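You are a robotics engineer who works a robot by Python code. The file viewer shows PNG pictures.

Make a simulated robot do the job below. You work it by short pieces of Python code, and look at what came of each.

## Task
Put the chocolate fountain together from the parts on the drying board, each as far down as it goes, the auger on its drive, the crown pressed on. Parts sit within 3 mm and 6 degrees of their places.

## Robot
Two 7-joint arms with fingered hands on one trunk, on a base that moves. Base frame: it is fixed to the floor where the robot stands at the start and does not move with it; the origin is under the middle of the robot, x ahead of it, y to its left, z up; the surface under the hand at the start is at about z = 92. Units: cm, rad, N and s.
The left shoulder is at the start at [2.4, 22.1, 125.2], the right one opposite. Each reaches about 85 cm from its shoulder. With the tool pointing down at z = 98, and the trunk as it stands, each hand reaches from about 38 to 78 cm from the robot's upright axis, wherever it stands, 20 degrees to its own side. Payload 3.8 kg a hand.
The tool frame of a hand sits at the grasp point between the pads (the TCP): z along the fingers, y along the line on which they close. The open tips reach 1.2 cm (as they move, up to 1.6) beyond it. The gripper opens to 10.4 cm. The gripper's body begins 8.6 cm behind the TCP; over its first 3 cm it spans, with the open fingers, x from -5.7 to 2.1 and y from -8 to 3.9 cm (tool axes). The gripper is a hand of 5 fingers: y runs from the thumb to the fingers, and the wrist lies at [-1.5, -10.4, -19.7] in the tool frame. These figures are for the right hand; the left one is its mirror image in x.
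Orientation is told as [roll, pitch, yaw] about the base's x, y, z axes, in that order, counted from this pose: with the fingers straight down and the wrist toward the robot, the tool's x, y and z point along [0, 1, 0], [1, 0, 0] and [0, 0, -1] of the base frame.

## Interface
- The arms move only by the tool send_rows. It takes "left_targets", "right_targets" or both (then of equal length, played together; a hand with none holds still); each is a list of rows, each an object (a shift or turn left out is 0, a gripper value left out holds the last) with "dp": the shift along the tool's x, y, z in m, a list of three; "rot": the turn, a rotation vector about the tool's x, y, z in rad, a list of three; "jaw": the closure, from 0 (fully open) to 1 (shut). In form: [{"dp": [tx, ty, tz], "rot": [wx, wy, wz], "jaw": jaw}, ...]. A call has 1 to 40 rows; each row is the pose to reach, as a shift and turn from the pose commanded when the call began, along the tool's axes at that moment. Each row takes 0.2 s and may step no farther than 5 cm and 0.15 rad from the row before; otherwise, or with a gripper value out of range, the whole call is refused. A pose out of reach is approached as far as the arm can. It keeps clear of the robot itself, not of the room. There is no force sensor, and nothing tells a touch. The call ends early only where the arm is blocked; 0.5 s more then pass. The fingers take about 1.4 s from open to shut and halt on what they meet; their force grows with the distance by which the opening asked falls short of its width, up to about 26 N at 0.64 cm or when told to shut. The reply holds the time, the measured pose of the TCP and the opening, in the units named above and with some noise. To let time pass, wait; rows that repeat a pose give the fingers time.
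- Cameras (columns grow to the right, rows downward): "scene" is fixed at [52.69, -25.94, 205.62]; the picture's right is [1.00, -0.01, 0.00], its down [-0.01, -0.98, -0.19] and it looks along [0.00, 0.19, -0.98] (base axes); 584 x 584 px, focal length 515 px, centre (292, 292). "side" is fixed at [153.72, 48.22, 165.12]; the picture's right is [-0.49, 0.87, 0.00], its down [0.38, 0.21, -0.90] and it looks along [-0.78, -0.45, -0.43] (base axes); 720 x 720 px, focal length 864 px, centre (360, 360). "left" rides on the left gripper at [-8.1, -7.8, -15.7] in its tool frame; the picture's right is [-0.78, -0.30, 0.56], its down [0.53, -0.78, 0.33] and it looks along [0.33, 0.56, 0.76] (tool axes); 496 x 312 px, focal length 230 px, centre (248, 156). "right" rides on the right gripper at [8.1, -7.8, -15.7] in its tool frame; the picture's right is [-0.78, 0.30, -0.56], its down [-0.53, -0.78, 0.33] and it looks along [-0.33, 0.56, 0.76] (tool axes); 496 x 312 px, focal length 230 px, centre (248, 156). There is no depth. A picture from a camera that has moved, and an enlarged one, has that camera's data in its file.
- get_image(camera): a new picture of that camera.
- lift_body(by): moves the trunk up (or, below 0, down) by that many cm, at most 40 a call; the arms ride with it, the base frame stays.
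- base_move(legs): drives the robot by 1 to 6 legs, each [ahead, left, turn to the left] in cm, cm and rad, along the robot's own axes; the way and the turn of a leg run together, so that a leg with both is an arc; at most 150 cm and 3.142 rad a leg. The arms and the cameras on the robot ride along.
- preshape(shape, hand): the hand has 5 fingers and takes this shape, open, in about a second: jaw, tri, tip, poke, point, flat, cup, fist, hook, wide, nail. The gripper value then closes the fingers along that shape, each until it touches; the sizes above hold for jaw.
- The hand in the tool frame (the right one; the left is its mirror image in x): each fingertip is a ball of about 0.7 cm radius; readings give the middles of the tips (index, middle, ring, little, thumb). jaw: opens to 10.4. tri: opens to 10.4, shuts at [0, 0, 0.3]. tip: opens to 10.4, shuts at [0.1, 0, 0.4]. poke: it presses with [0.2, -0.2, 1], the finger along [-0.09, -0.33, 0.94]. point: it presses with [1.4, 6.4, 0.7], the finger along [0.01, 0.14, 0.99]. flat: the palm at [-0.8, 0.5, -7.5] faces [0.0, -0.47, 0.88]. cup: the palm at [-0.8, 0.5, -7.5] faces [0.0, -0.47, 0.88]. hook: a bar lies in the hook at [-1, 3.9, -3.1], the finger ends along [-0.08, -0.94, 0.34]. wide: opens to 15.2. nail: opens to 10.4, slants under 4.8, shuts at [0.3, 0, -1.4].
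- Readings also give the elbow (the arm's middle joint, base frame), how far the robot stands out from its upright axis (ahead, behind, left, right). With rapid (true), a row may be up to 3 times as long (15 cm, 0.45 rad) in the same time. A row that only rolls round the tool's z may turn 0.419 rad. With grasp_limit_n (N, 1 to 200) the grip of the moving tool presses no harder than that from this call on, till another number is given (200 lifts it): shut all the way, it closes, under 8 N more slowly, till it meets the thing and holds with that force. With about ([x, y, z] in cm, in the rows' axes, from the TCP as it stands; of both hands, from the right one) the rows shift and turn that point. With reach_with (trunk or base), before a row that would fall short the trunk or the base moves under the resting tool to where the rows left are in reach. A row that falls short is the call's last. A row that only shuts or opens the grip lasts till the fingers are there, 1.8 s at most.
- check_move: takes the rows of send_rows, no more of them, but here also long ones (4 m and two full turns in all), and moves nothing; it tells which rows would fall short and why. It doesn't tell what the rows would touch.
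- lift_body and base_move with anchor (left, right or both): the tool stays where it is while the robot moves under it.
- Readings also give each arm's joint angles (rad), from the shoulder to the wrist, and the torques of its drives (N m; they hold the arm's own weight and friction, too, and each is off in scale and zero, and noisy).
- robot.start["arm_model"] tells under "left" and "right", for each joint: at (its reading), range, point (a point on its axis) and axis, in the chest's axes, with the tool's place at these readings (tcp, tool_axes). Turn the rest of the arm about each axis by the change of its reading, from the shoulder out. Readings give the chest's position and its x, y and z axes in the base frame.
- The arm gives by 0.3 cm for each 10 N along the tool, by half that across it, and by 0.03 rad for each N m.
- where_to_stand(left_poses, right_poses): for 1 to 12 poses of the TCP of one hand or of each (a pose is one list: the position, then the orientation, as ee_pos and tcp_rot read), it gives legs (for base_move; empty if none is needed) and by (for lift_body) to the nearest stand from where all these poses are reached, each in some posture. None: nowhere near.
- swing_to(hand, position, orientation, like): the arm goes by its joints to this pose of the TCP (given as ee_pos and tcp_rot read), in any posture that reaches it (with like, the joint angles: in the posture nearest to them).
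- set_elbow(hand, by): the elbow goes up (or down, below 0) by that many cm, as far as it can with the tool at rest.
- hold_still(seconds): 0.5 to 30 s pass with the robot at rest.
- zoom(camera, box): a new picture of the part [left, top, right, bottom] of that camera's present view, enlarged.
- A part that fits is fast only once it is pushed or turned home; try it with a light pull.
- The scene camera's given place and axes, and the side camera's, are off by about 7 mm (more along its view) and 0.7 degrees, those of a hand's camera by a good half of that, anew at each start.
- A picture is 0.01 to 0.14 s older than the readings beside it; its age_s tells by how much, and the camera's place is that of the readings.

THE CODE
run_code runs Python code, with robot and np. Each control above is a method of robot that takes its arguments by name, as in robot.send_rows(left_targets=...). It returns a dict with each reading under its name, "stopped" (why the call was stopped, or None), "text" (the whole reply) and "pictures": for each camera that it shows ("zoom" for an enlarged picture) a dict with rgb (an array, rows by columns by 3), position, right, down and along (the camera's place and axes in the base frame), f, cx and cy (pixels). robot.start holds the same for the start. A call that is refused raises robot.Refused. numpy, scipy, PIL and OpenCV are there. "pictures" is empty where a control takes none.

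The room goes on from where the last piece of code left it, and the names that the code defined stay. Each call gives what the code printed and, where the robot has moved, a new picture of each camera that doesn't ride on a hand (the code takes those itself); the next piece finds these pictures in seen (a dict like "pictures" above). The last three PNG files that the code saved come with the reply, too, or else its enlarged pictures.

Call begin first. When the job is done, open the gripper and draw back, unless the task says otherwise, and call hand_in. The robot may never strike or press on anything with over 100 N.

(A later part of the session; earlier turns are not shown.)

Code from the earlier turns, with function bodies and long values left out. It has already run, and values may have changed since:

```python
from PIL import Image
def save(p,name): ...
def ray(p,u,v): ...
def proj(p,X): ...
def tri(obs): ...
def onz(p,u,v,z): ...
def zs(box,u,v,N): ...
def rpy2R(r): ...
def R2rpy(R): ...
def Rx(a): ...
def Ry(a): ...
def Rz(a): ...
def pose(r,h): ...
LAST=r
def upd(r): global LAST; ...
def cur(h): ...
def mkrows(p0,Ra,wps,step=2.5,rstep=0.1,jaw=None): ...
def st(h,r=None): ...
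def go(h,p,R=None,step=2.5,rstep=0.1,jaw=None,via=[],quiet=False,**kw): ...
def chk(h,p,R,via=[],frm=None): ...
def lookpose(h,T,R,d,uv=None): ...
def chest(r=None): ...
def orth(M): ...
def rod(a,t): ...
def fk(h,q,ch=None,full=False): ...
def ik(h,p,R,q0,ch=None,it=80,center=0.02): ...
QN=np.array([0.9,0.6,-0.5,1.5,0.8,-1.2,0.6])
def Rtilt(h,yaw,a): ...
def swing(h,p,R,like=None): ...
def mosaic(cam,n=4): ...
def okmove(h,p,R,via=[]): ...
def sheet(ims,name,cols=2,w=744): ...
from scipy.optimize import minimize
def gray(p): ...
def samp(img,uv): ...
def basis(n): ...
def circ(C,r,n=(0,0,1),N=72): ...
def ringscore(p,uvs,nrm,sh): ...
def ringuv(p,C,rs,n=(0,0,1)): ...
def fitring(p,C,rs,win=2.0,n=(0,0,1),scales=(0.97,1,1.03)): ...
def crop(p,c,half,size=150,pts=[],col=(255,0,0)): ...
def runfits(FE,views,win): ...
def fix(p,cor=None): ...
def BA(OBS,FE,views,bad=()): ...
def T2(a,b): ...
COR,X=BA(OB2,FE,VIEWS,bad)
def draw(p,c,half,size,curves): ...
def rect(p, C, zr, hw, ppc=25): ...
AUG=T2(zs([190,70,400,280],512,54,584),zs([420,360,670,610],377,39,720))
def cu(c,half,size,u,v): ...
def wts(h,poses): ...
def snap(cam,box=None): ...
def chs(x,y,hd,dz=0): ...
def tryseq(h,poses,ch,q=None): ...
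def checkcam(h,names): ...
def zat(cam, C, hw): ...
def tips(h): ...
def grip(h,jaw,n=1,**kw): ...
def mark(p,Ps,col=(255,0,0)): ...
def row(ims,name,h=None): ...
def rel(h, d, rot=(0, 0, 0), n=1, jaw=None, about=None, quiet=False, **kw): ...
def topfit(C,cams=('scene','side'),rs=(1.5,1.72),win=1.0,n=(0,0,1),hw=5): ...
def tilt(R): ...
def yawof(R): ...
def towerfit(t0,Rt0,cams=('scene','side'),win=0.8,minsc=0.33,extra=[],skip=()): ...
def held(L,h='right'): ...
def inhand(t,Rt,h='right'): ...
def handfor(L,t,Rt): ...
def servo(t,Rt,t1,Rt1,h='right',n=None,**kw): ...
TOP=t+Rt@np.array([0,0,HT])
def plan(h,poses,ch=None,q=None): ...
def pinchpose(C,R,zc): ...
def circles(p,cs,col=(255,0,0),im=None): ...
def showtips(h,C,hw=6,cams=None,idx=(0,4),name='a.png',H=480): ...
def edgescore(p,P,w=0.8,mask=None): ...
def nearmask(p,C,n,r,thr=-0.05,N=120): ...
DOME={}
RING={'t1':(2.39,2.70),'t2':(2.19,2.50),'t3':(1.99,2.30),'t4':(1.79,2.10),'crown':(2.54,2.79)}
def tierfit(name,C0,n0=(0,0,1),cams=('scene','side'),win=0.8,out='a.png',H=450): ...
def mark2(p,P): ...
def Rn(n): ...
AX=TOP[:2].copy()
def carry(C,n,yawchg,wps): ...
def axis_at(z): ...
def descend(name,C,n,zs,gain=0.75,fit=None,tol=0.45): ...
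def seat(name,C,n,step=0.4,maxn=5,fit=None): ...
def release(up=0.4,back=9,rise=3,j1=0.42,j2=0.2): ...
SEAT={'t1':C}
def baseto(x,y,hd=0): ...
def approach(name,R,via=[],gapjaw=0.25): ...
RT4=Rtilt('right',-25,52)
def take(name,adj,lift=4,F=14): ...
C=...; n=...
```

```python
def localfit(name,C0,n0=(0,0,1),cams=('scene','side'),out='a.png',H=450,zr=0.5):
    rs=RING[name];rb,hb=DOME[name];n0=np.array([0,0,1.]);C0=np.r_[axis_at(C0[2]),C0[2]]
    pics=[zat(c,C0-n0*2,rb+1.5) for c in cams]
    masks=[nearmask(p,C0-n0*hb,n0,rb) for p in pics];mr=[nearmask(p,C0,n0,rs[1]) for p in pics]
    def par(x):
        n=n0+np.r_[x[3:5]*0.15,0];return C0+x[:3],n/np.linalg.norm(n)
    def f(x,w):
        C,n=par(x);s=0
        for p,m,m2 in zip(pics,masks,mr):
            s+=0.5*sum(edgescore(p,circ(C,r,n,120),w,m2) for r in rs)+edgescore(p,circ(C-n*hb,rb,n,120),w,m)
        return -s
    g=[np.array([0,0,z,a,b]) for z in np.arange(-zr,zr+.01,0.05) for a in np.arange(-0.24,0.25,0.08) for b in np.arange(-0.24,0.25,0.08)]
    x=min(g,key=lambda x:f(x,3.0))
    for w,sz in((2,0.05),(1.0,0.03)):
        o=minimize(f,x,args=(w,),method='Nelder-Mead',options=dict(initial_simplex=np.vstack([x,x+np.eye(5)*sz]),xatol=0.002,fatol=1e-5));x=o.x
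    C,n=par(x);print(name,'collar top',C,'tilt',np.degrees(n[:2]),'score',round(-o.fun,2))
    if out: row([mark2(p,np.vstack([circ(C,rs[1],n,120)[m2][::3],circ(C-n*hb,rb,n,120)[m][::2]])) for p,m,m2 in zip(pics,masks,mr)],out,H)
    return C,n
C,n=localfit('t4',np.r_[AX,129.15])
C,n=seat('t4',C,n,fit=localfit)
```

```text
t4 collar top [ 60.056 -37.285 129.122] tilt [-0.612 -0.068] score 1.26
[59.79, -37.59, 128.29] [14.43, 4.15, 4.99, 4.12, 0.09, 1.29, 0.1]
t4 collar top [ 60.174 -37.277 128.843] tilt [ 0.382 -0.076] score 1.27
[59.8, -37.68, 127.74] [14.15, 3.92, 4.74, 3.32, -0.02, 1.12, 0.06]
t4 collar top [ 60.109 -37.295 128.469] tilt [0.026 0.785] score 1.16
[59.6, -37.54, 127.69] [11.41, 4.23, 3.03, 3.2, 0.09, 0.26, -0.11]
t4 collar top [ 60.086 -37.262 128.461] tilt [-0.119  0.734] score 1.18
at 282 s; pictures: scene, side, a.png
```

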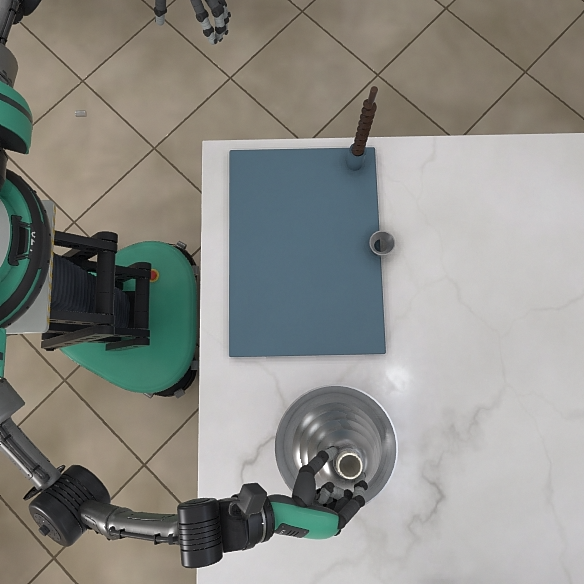

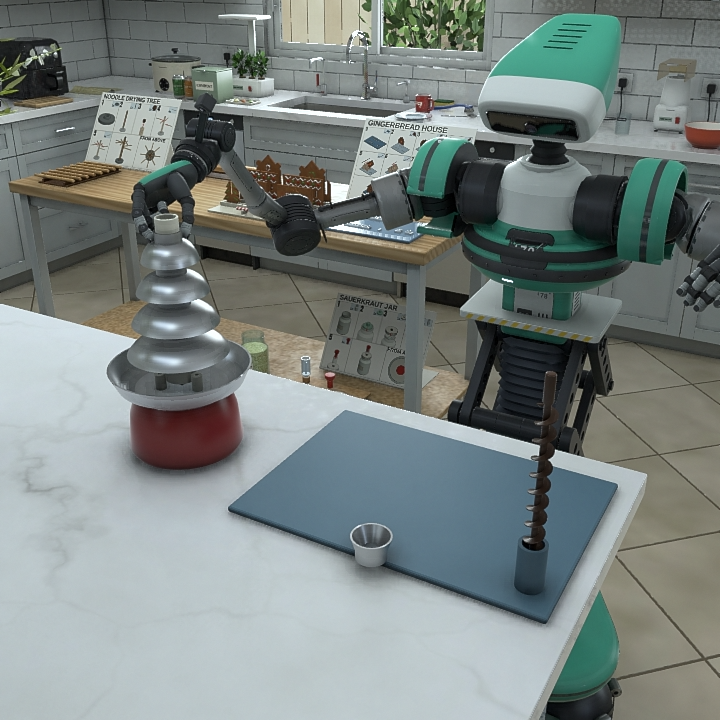

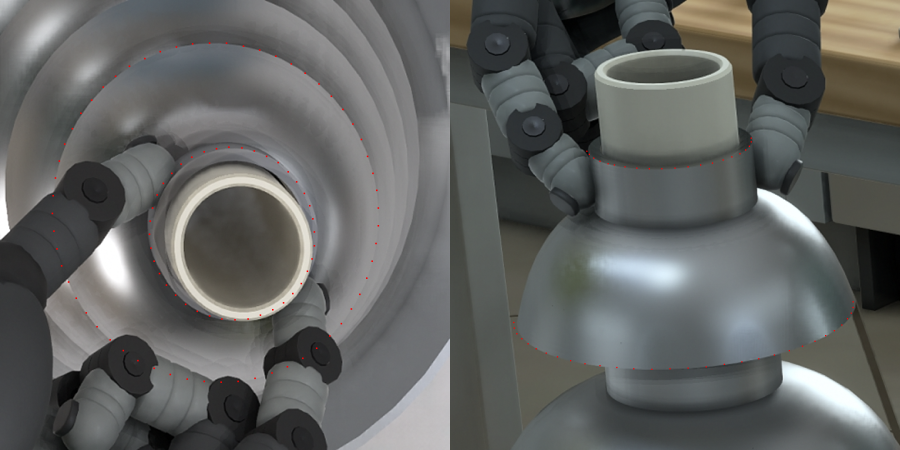

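```python
release(up=0.5,j1=0.52)
C,n=localfit('t4',C);SEAT['t4']=C
go('right',[46,-42,131],Rtilt('right',-30,60))
AU=AUG[0].copy()
for stand in [(-2,22,0,0),(-2,30,0,0)]:
  for yaw in (-35,-20):
    print(stand,yaw);R=Rtilt('right',yaw,65)
    plan('right',[(AU-[0,0,1],R),(AU+[0,0,10],R)],ch=chs(*stand),q=QN)
for stand in [(-5,0,0,0),(-5,0,0,12)]:
  for yaw in (-75,-40,0):
    print(stand,yaw);R=Rtilt('right',yaw,65)
    plan('right',[(np.r_[AX,162],R),(np.r_[AX,132],R)],ch=chs(*stand),q=QN)
```

```text
gap 5.0 tips [[0.01, 3.23, 0.33], [-0.89, -0.41, -4.74], [-2.49, -0.59, -5.68], [-3.56, -0.85, -6.33], [-0.02, -3.32, 0.33]] None
gap 8.26 tips [[-0.07, 4.79, 0.39], [-0.89, -0.41, -4.74], [-2.45, -0.73, -5.62], [-3.59, -0.83, -6.16], [0.01, -4.93, 0.3]] None
right pos [53.95, -44.55, 130.83] rpy [0.913, 0.0, -0.713] gap 8.27 q [1.082, 1.054, -0.141, 1.473, 1.141, -1.363, 1.061] elb [12.36, -47.51, 118.04] stopped None
t4 collar top [ 60.14  -37.247 128.524] tilt [0.587 0.852] score 1.2
right pos [45.85, -41.94, 130.9] rpy [1.049, 0.004, -0.525] gap 8.27 q [0.583, 1.112, 0.358, 1.717, 1.449, -1.356, 1.018] elb [6.79, -48.7, 114.47] stopped None
  err [-0.15  0.06 -0.1 ] 0.0046
(-2, 22, 0, 0) -35
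   [ 67.3  24.  122.1] e 0.0 mg 0.58 q [ 1.09  0.18 -0.67  1.46  0.25 -1.06  1.78] elbow [ 27.  -4. 112.] wrist [ 48.  15. 129.] [ 53.  16. 127.]
   [ 67.3  24.  133.1] e 0.0 mg 0.60 q [ 1.4   0.2  -0.75  1.34  0.46 -1.16  1.81] elbow [ 29.  -4. 121.] wrist [ 48.  15. 140.] [ 53.  16. 138.]
(-2, 22, 0, 0) -20
   [ 67.3  24.  122.1] e 0.0 mg 0.64 q [ 1.12  0.24 -0.62  1.36  0.66 -0.91  1.42] elbow [ 27.  -5. 113.] wrist [ 51.  10. 129.] [ 56.  13. 127.]
   [ 67.3  24.  133.1] e 0.0 mg 0.66 q [ 1.42  0.26 -0.72  1.24  0.83 -1.    1.47] elbow [ 29.  -6. 122.] wrist [ 51.  10. 140.] [ 56.  13. 138.]
(-2, 30, 0, 0) -35
   [ 67.3  24.  122.1] e 0.0 mg 0.70 q [ 0.99  0.3  -0.51  1.55  0.37 -1.06  1.62] elbow [ 25.   1. 111.] wrist [ 48.  15. 129.] [ 53.  16. 127.]
   [ 67.3  24.  133.1] e 0.0 mg 0.72 q [ 1.3   0.32 -0.59  1.44  0.53 -1.18  1.65] elbow [ 28.   0. 119.] wrist [ 48.  15. 140.] [ 53.  16. 138.]
(-2, 30, 0, 0) -20
   [ 67.3  24.  122.1] e 0.0 mg 0.75 q [ 1.04  0.35 -0.47  1.41  0.8  -0.96  1.24] elbow [ 25.  -1. 112.] wrist [ 51.  10. 129.] [ 56.  13. 127.]
   [ 67.3  24.  133.1] e 0.0 mg 0.77 q [ 1.34  0.37 -0.57  1.3   0.91 -1.06  1.31] elbow [ 28.  -1. 120.] wrist [ 51.  10. 140.] [ 56.  13. 138.]
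(-5, 0, 0, 0) -75
   [ 60.1 -37.3 162. ] e 0.0 mg 0.44 q [ 2.2   0.29 -0.51  0.47  0.18 -1.37  1.5 ] elbow [ 20. -29. 143.] wrist [ 40. -32. 169.] [ 44. -34. 167.]
   [ 60.1 -37.3 132. ] e 0.0 mg 0.56 q [ 1.06  0.71 -0.31  1.7   0.23 -1.44  1.86] elbow [ 18. -41. 115.] wrist [ 40. -32. 139.] [ 44. -34. 137.]
(-5, 0, 0, 0) -40
   [ 60.1 -37.3 162. ] e 3.2 mg 0.31 q [ 2.24  0.42 -0.41  0.34  0.74 -1.35  0.91] elbow [ 18. -33. 143.] wrist [ 38. -43. 167.] [ 43. -42. 165.]
   [ 60.1 -37.3 132. ] e 0.0 mg 0.86 q [ 1.06  0.84 -0.18  1.45  1.02 -1.14  1.19] elbow [ 16. -44. 117.] wrist [ 40. -45. 139.] [ 45. -44. 137.]
(-5, 0, 0, 0) 0
   [ 60.1 -37.3 162. ] e 13.9 mg 0.01 q [ 2.33  0.48 -0.4   0.04  1.13 -1.69  0.32] elbow [ 16. -35. 144.] wrist [ 38. -50. 162.] [ 42. -47. 160.]
   [ 60.1 -37.3 132. ] e 26.8 mg 0.01 q [ 2.    0.55  0.26  0.04  1.82 -2.   -2.99] elbow [ 19. -38. 137.] wrist [ 46. -55. 146.] [ 45. -50. 148.]
(-5, 0, 0, 12) -75
   [ 60.1 -37.3 162. ] e 0.0 mg 0.44 q [ 1.66  0.54 -0.43  1.25  0.24 -1.56  1.65] elbow [ 23. -36. 141.] wrist [ 40. -32. 169.] [ 44. -34. 167.]
   [ 60.1 -37.3 132. ] e 0.0 mg 0.72 q [ 0.69  0.66 -0.19  1.8   0.08 -1.26  1.93] elbow [ 14. -40. 120.] wrist [ 40. -32. 139.] [ 44. -34. 137.]
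(-5, 0, 0, 12) -40
   [ 60.1 -37.3 162. ] e 0.0 mg 0.65 q [ 1.76  0.66 -0.4   0.94  0.95 -1.36  1.08] elbow [ 21. -39. 143.] wrist [ 40. -45. 169.] [ 45. -44. 167.]
   [ 60.1 -37.3 132. ] e 0.0 mg 0.96 q [ 0.7   0.92 -0.16  1.55  1.08 -0.86  1.2 ] elbow [ 11. -45. 124.] wrist [ 40. -45. 139.] [ 45. -44. 137.]
(-5, 0, 0, 12) 0
   [ 60.1 -37.3 162. ] e 7.8 mg 0.01 q [ 2.16  0.51 -0.35  0.04  1.21 -1.64  0.22] elbow [ 18. -36. 153.] wrist [ 43. -52. 166.] [ 46. -49. 164.]
   [ 60.1 -37.3 132. ] e 95.5 mg 0.01 q [ 2.96 -0.39 -0.35  0.04  1.22 -0.99 -2.99] elbow [  1. -10. 164.] wrist [  9.   2. 193.] [ 12.   6. 194.]
at 289 s; pictures: scene, side, a.png
```

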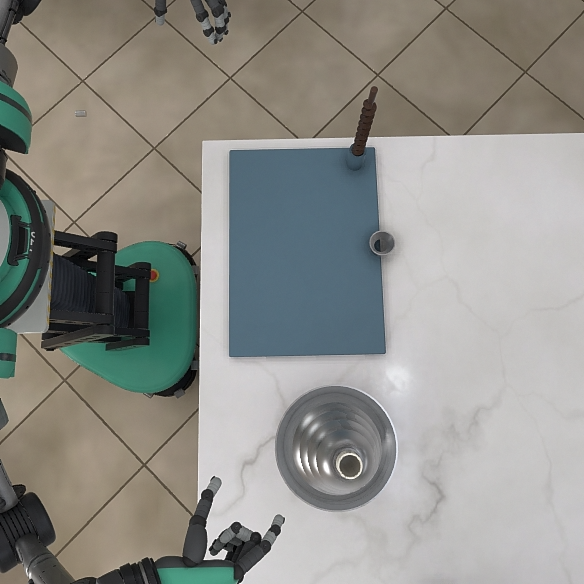

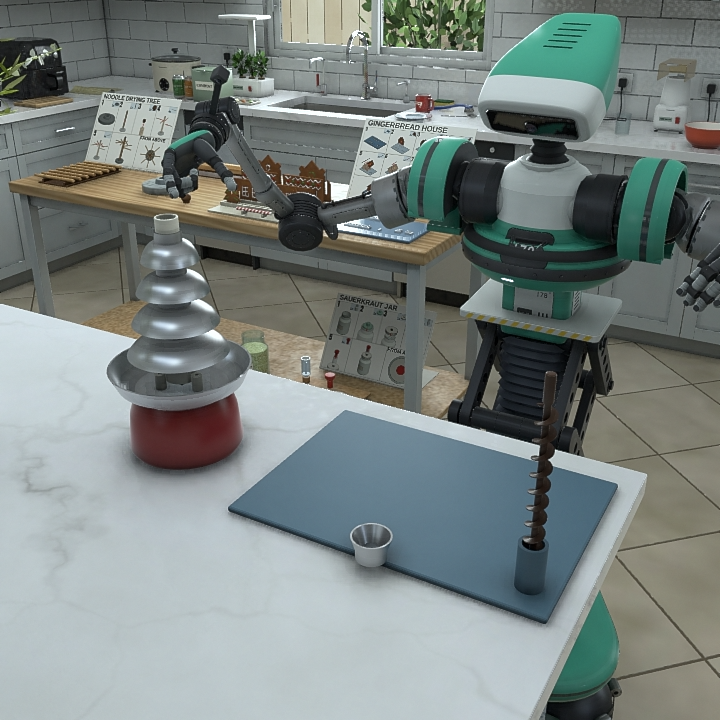

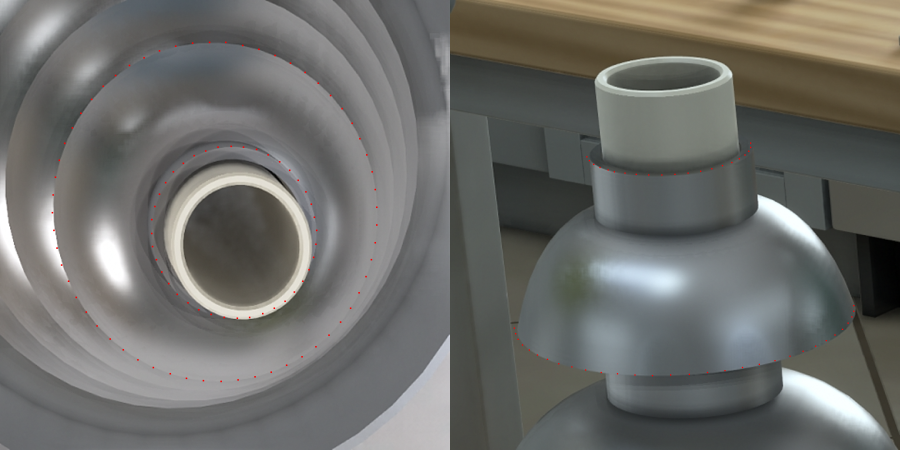

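```python
RA=Rtilt('right',-30,65)
go('right',[44,-38,134],RA)
baseto(-2,26)
pa=pinchpose(AU,RA,122.05);ap=RA[:,2].copy();ap[2]=0;ap/=np.linalg.norm(ap)
assert okmove('right',pa,RA,via=[(pa-7*ap+[0,0,2],RA)])
go('right',pa-7*ap+[0,0,2],RA,jaw=0.5);go('right',pa-1.5*ap,RA,step=1.2,quiet=True);go('right',pa,RA,step=0.5)
grip('right',0.75,2)
T=tips('right');print(T[[0,4]].mean(0)-AU);showtips('right',AU-[0,0,1],hw=4,H=440)
```

```text
right pos [43.95, -38.02, 134.09] rpy [1.134, -0.006, -0.524] gap 8.27 q [0.581, 1.087, 0.407, 1.854, 1.44, -1.353, 1.176] elb [6.69, -48.64, 113.81] stopped None
  err [-0.05 -0.02  0.09] 0.006
base [-1.92, 26.45, 0.001] None
right pos [63.55, 18.09, 124.26] rpy [1.133, -0.005, -0.524] gap 5.07 q [1.066, 0.52, -0.562, 1.721, 0.628, -1.1, 1.644] elb [24.46, -9.05, 111.55] stopped None
  err [-0.072  0.433  0.062] 0.0052
right pos [67.18, 23.53, 122.32] rpy [1.13, -0.004, -0.521] gap 5.07 q [1.122, 0.351, -0.642, 1.525, 0.513, -1.025, 1.655] elb [26.59, -4.25, 111.91] stopped None
  err [ 0.058 -0.19   0.122] 0.0065
gap 2.47 tips [[-0.01, 1.95, 0.43], [-0.95, -0.42, -4.7], [-2.52, -0.7, -5.69], [-3.59, -0.83, -6.16], [0.03, -2.06, 0.33]] None
[ 0.016 -0.176 -0.9  ]
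at 299 s; pictures: scene, side, a.png
```

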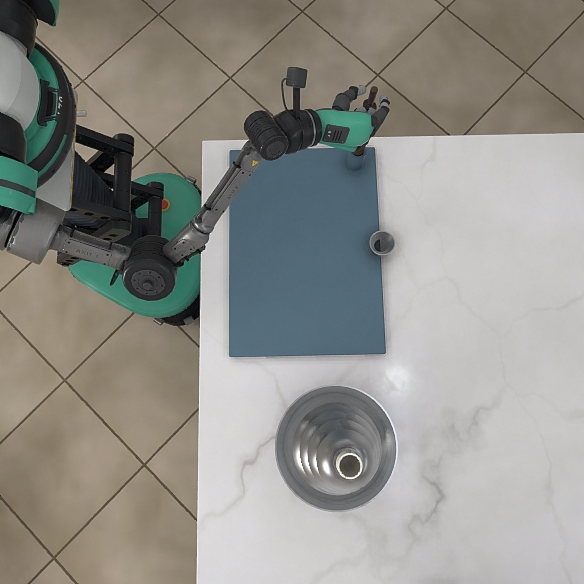

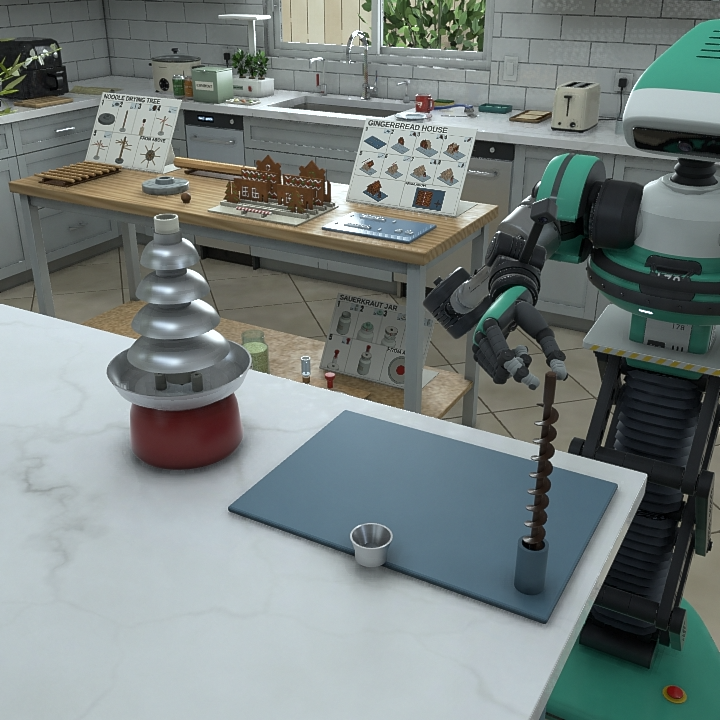

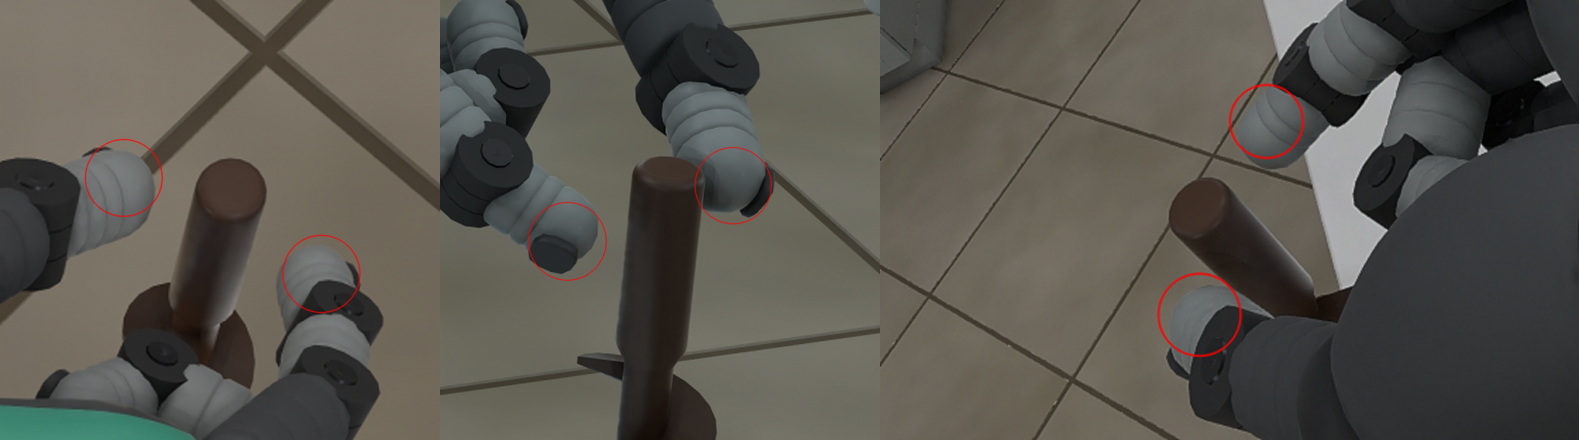

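```python
rel('right',0.33*ap+[0,0,-0.15],n=2);grip('right',0.82,2)
T=tips('right');print(T[[0,4]].mean(0)-AU);showtips('right',AU-[0,0,1],hw=4,H=440)
```

```text
right pos [67.46, 23.74, 122.22] rpy [1.13, -0.004, -0.523] gap 2.5 q [1.126, 0.342, -0.646, 1.513, 0.508, -1.019, 1.655] elb [27.16, -4.5, 111.79] stopped None
gap 1.81 tips [[0.01, 1.68, 0.39], [-0.95, -0.42, -4.7], [-2.43, -0.63, -5.53], [-3.72, -0.78, -6.22], [0.13, -1.71, 0.35]] None
[ 0.369  0.079 -0.992]
at 302 s; pictures: scene, side, a.png
```

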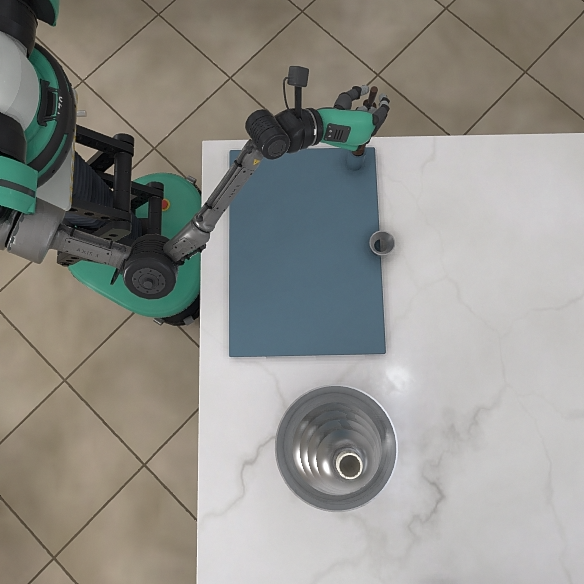

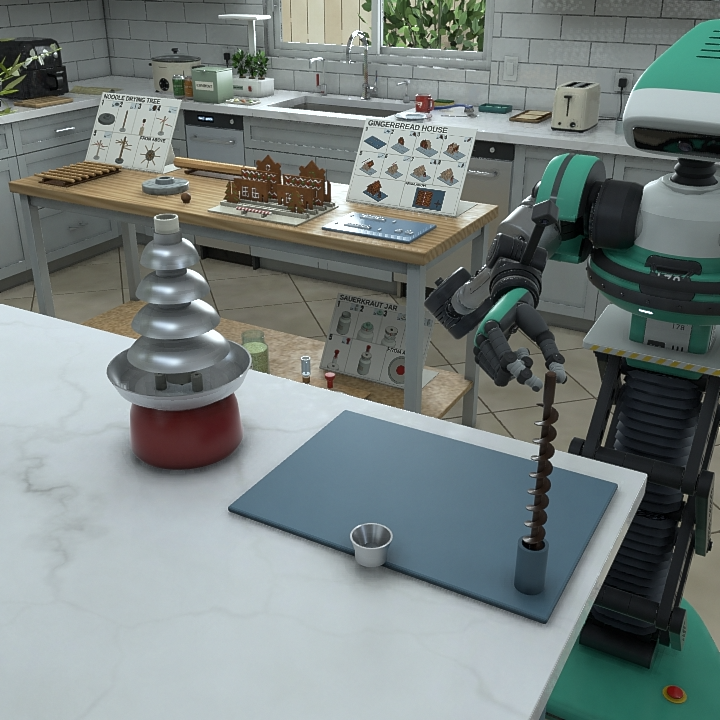

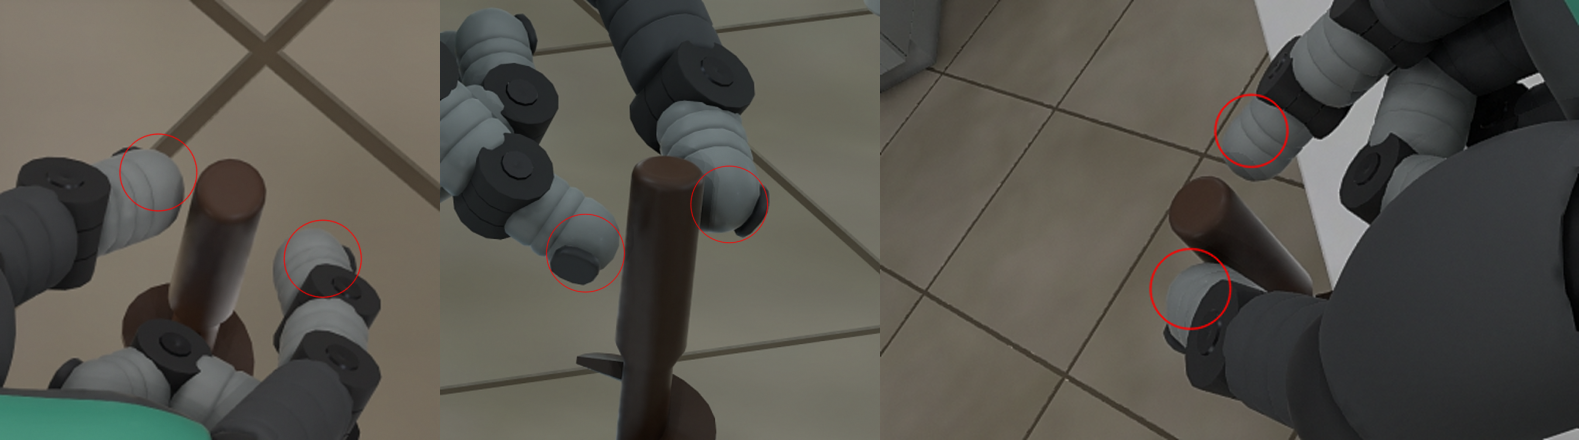

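```python
rel('right',[-0.06,0.04,0],n=1)
grip('right',1.0,3,grasp_limit_n=16)
showtips('right',AU-[0,0,1],hw=4,H=400,name='a.png')
AL=inhand(AU,np.eye(3))
rel('right',[0,0,2],n=4);upd(robot.hold_still(seconds=1));print(LAST['right_fingertips'],LAST['right_finger_gap'])
showtips('right',held(AL)[0]-[0,0,1],hw=4,H=400,name='b.png')
```

```text
right pos [67.41, 23.73, 122.19] rpy [1.133, -0.005, -0.523] gap 1.73 q [1.126, 0.34, -0.646, 1.515, 0.504, -1.021, 1.656] elb [26.86, -3.99, 111.89] stopped None
gap 0.6 tips [[0.51, 0.98, 0.39], [-0.83, -0.31, -5.58], [-2.47, -0.66, -6.27], [-3.6, -0.59, -6.86], [0.23, -1.11, 0.33]] None
right pos [67.53, 23.78, 124.24] rpy [1.132, -0.002, -0.522] gap 0.62 q [1.175, 0.339, -0.653, 1.496, 0.532, -1.045, 1.655] elb [27.29, -3.93, 113.18] stopped None
[[0.51, 0.98, 0.39], [-0.91, -0.24, -5.89], [-2.55, -0.4, -6.61], [-3.73, -0.47, -6.99], [0.23, -1.11, 0.33]] 0.62
at 306 s; pictures: scene, side, a.png, b.png
```

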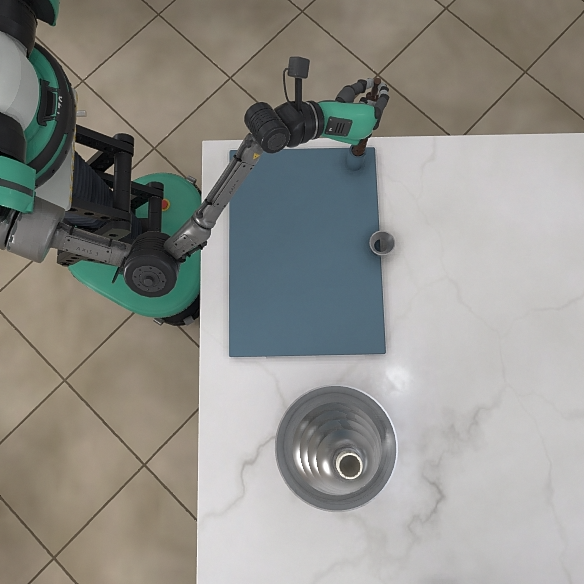

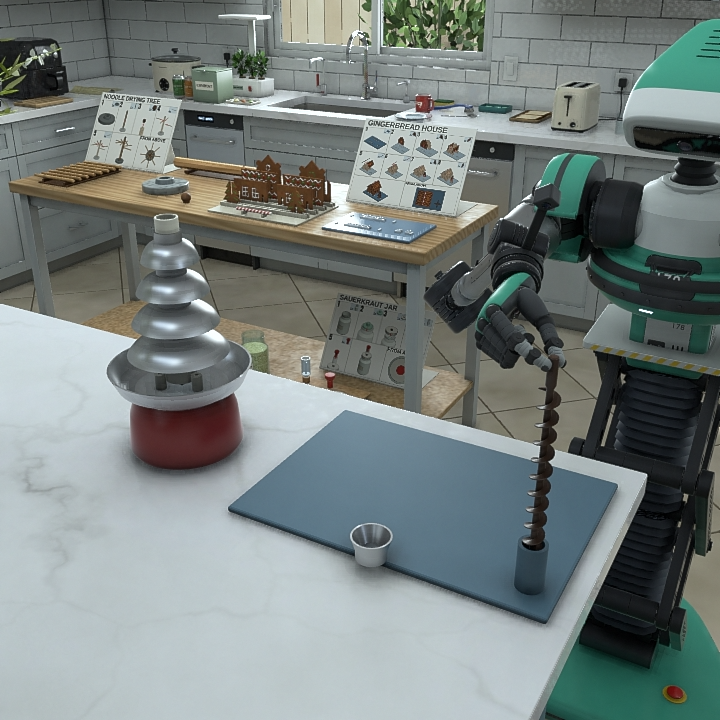

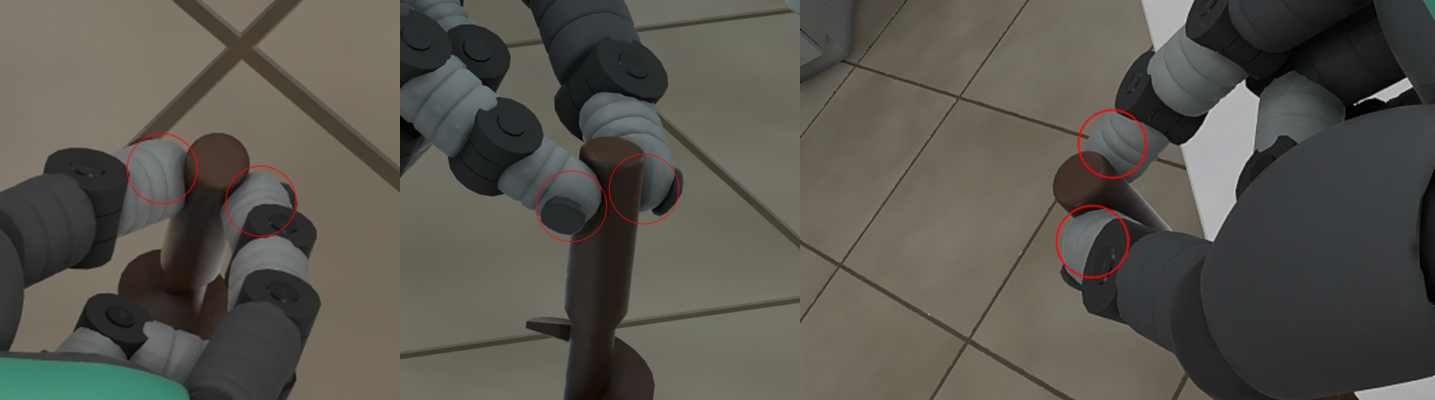

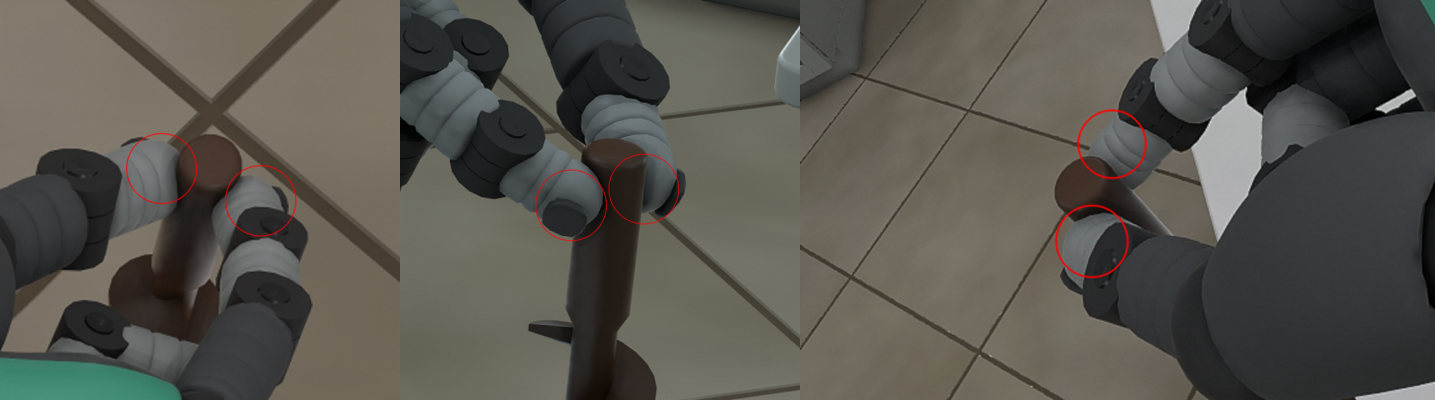

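```python
rel('right',[0,0,-2],n=4);grip('right',0.8,3)
rel('right',-0.05*ap+[0,0,-0.7],n=2)
showtips('right',AU-[0,0,1],hw=4,H=400,name='a.png')
```

```text
right pos [67.45, 23.8, 122.14] rpy [1.13, -0.007, -0.522] gap 0.54 q [1.127, 0.346, -0.656, 1.513, 0.508, -1.014, 1.663] elb [26.69, -4.14, 111.89] stopped None
gap 1.9 tips [[-0.03, 1.87, 0.42], [-0.86, -0.47, -4.75], [-2.45, -0.66, -5.59], [-3.61, -0.73, -6.2], [0.07, -1.94, 0.23]] None
right pos [67.2, 23.76, 121.5] rpy [1.133, -0.005, -0.522] gap 1.9 q [1.112, 0.351, -0.656, 1.52, 0.503, -1.005, 1.665] elb [26.53, -4.35, 111.67] stopped None
at 310 s; pictures: scene, side, a.png
```

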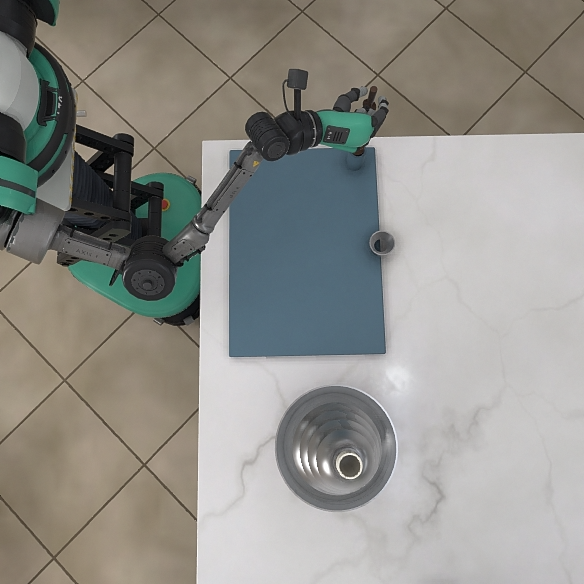

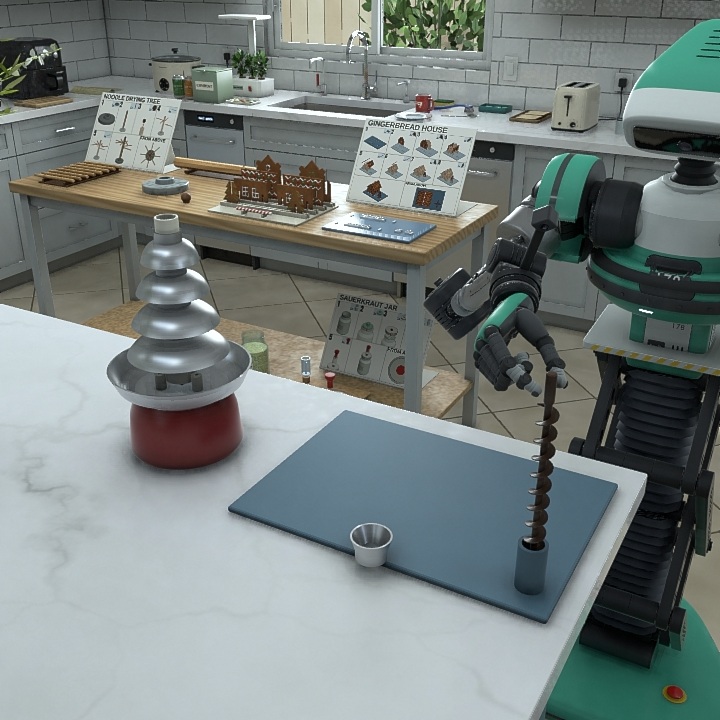

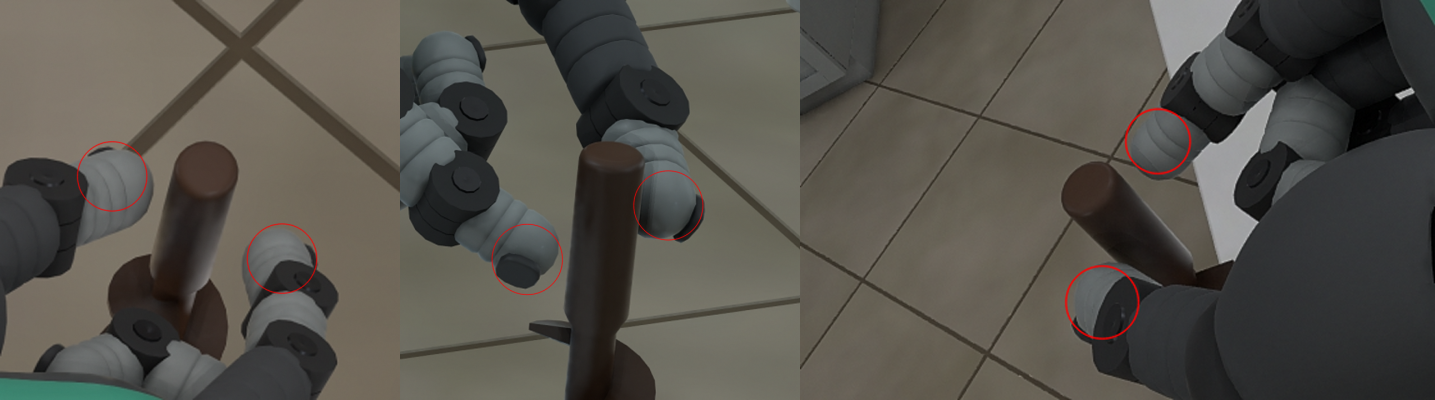

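```python
grip('right',1.0,3,grasp_limit_n=16)
AL=inhand(AU,np.eye(3))
rel('right',[0,0,2],n=4);upd(robot.hold_still(seconds=1));print(LAST['right_fingertips'],LAST['right_finger_gap'])
if LAST['right_finger_gap']>0.45:
    rel('right',[0,0,9],n=12);upd(robot.hold_still(seconds=1.5));print(LAST['right_fingertips'],LAST['right_finger_gap'])
top=held(AL)[0];print(top)
showtips('right',top-[0,0,1],hw=4,H=400,name='a.png')
row([mark(zat('side',top-[0,0,28],4),[top-[0,0,30.1]]),mark(zat('scene',top-[0,0,28],4),[top-[0,0,30.1]]),mark(zat('scene',np.r_[AU[:2],97],4),[top-[0,0,30.1]])],'b.png',480)
```

```text
gap 0.47 tips [[0.2, 0.28, 0.2], [-0.78, -0.39, -5.68], [-2.52, -0.71, -6.31], [-3.62, -0.63, -6.81], [-0.26, -0.63, 0.1]] None
right pos [67.37, 23.81, 123.5] rpy [1.13, -0.006, -0.523] gap 0.0 q [1.152, 0.337, -0.644, 1.506, 0.52, -1.04, 1.653] elb [27.15, -3.84, 112.62] stopped None
[[0.34, 0.13, 0.29], [-0.84, -0.3, -5.37], [-2.5, -0.6, -6.13], [-3.58, -0.7, -6.71], [-0.52, -0.4, 0.2]] 0.0
[ 67.451  24.014 125.087]
at 314 s; pictures: scene, side, a.png, b.png
```

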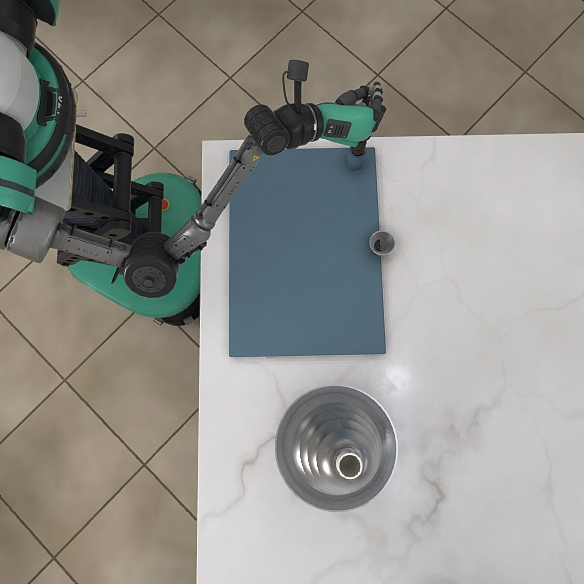

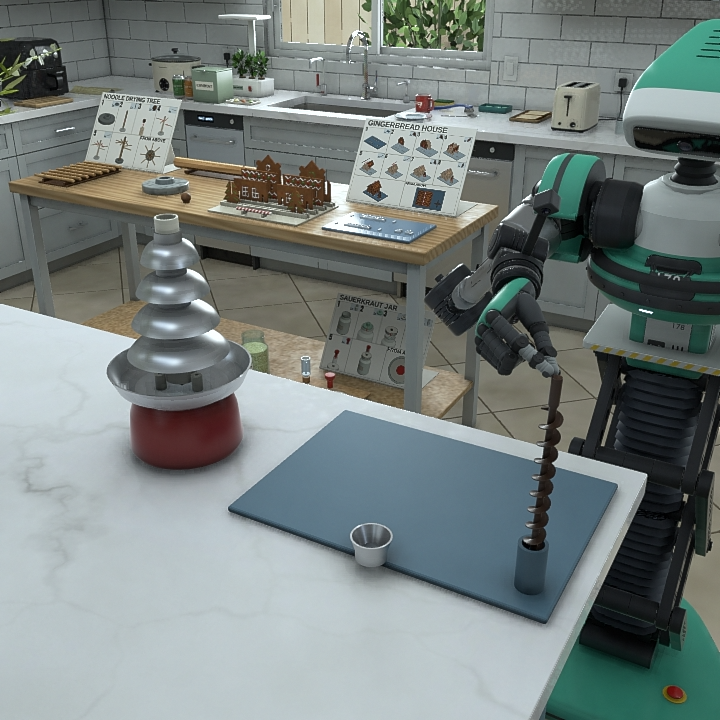

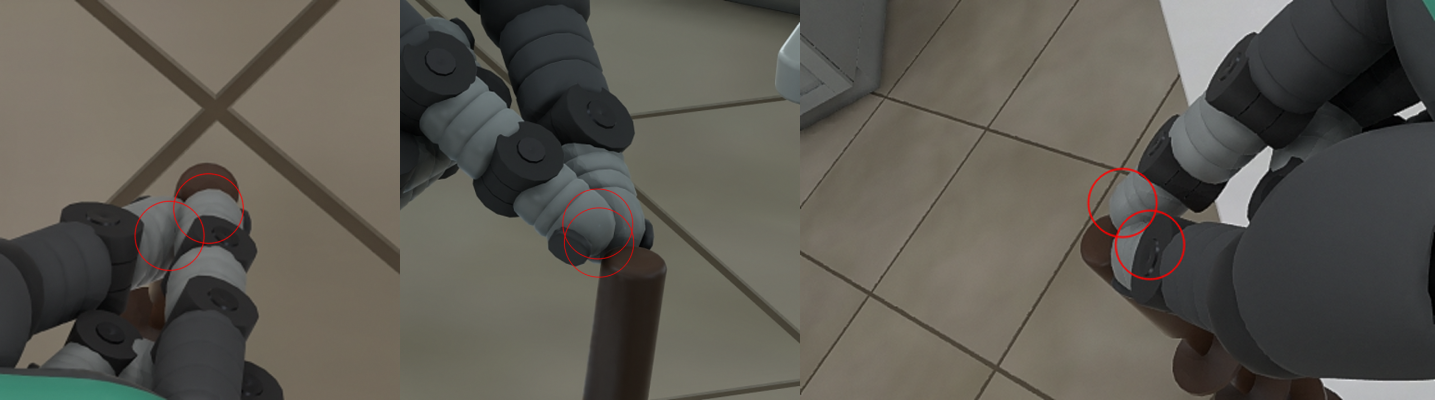

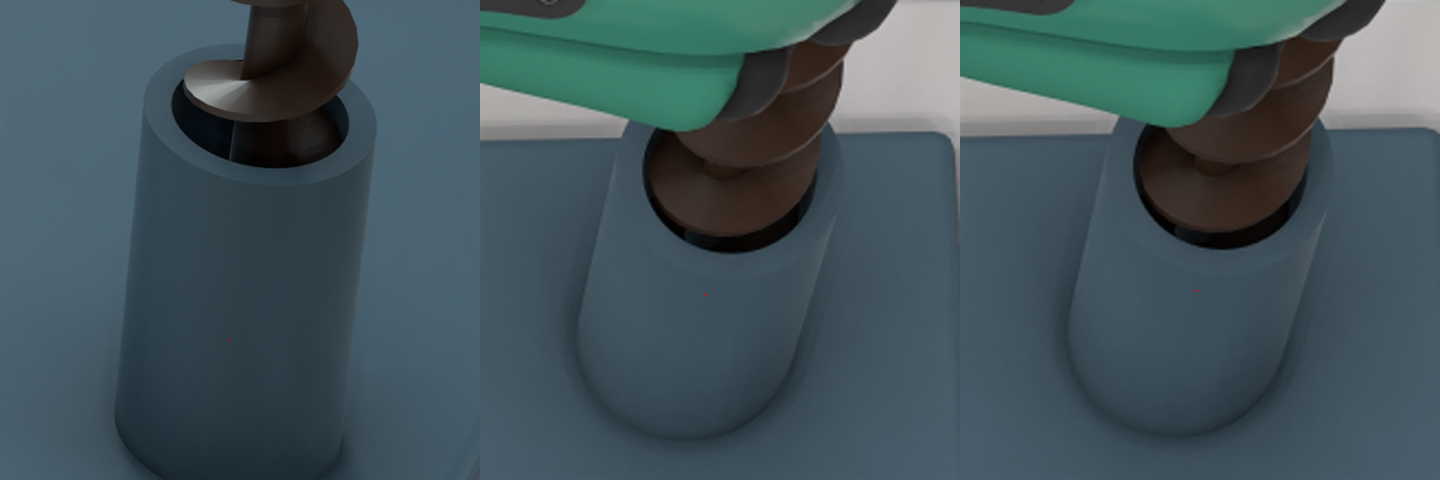

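```python
rel('right',-0.5*ap+[0,0,1.2],n=2,quiet=True);rel('right',-7*ap,n=4,jaw=0.5)
upd(robot.preshape(shape='tri',hand='right'))
RA=Rtilt('right',-30,86)
p,_=cur('right');go('right',p+[0,0,-2.5],RA,jaw=0.6)
def augfit(top0,n0=(0,0,1),cams=('scene','side'),out='a.png',win=1.5):
    obs=[];ims=[]
    for c in cams:
        p=zat(c,top0,4);o=fitring(p,top0,[0.56],win,n0,scales=(1,));obs.append((p,*o['uv']));ims.append(mark2(p,np.zeros((0,3))))
        for u in o['pts'][0][::2]: ims[-1][int(u[1]),int(u[0])]=(255,0,0)
    row(ims,out,400);return tri(obs)
print(augfit(AU+[0.3,0.6,0]))
Image.fromarray(np.hstack([rect(zat(c,AU-[0,0,13],19),AU,(92,125),4,22) for c in('side','scene')])).save('b.png')
```

```text
right pos [63.64, 17.2, 124.58] rpy [1.132, -0.005, -0.522] gap 5.12 q [1.061, 0.529, -0.545, 1.717, 0.649, -1.101, 1.621] elb [24.12, -9.31, 111.92] stopped None
right pos [63.63, 17.11, 122.1] rpy [1.498, 0.002, -0.526] gap 4.41 q [0.763, 0.497, -0.431, 1.784, 0.504, -0.686, 1.787] elb [20.09, -8.7, 104.97] stopped None
  err [-0.01 -0.1   0.  ] 0.0043
(array([ 67.569,  24.764, 123.098]), array([0.057, 0.057]))
at 319 s; pictures: scene, side, a.png, b.png
```

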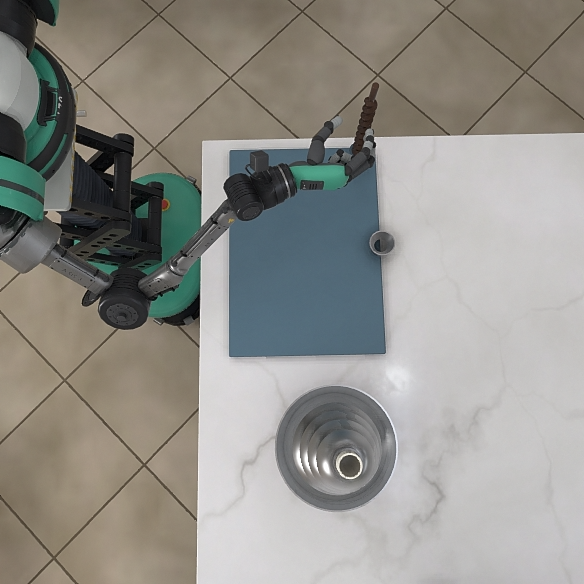

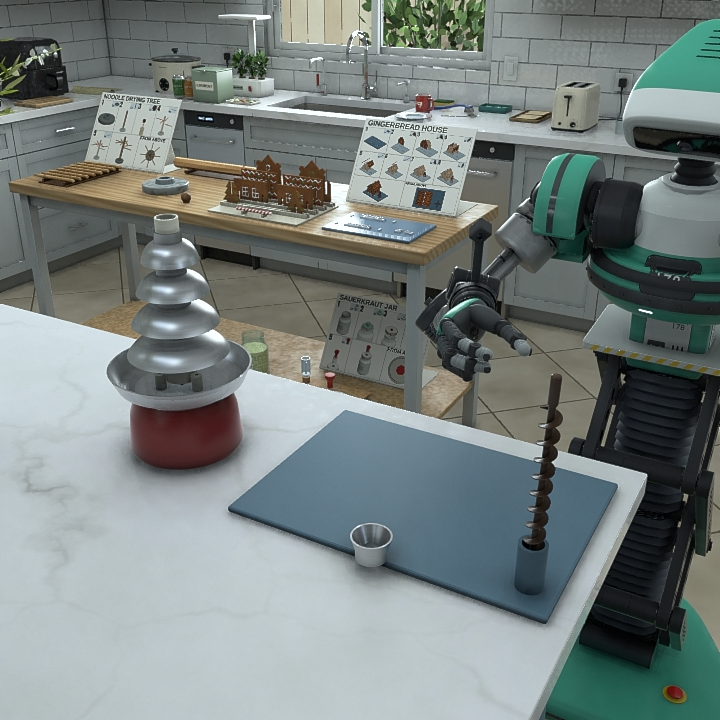

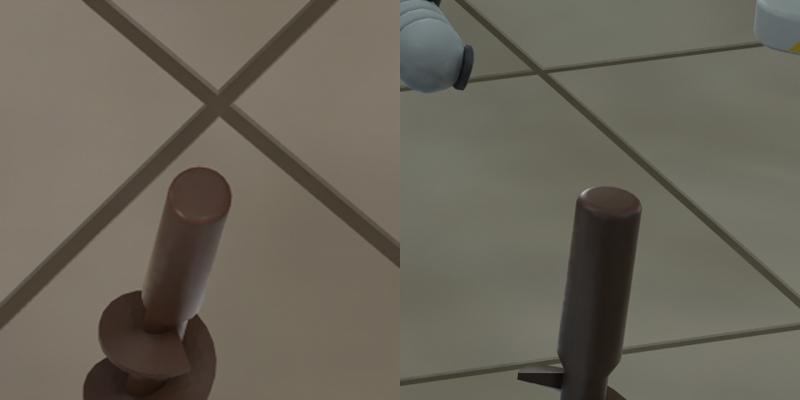

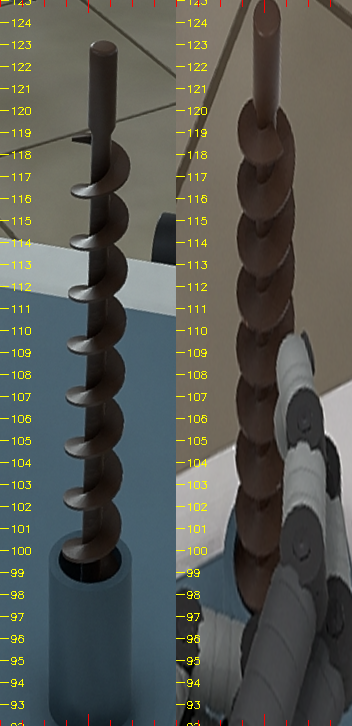

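```python
AU2=np.array([67.57,24.76,123.1])
grip('right',0.88,2);grip('right',0.65,2)
ap=RA[:,2].copy();ap[2]=0;ap/=np.linalg.norm(ap)
G=AU2+np.array([-0.015,-0.04,-1.75]);pa=G+0.12*ap
go('right',pa-2*ap,RA,step=1.2,quiet=True);go('right',pa,RA,step=0.4)
grip('right',0.8,2)
T=tips('right');print(T[[0,1,4]]-AU2);showtips('right',AU2-[0,0,1.5],hw=4,H=440,idx=(0,1,4))
```

```text
gap 1.17 tips [[0.89, 0.85, 0.35], [-0.96, 0.99, 0.24], [-2.51, -0.72, -5.68], [-3.57, -0.79, -6.25], [0.06, -0.58, 0.09]] None
gap 3.49 tips [[0.86, 2.52, 0.44], [-0.91, 2.55, 0.42], [-2.53, -0.7, -5.55], [-3.6, -0.75, -6.23], [-0.02, -2.59, 0.32]] None
right pos [67.65, 24.67, 121.48] rpy [1.506, -0.003, -0.524] gap 3.49 q [0.871, 0.25, -0.504, 1.546, 0.325, -0.641, 1.791] elb [23.66, -1.42, 105.58] stopped None
  err [ 0.035 -0.154  0.13 ] 0.0059
gap 2.1 tips [[0.89, 1.72, 0.39], [-0.91, 1.71, 0.42], [-2.53, -0.7, -5.55], [-3.53, -0.76, -6.08], [0.01, -1.81, 0.29]] None
[[ 1.831 -0.602 -0.812]
 [ 1.783 -0.675 -2.61 ]
 [-1.302  1.027 -1.694]]
at 326 s; pictures: scene, side, a.png
```

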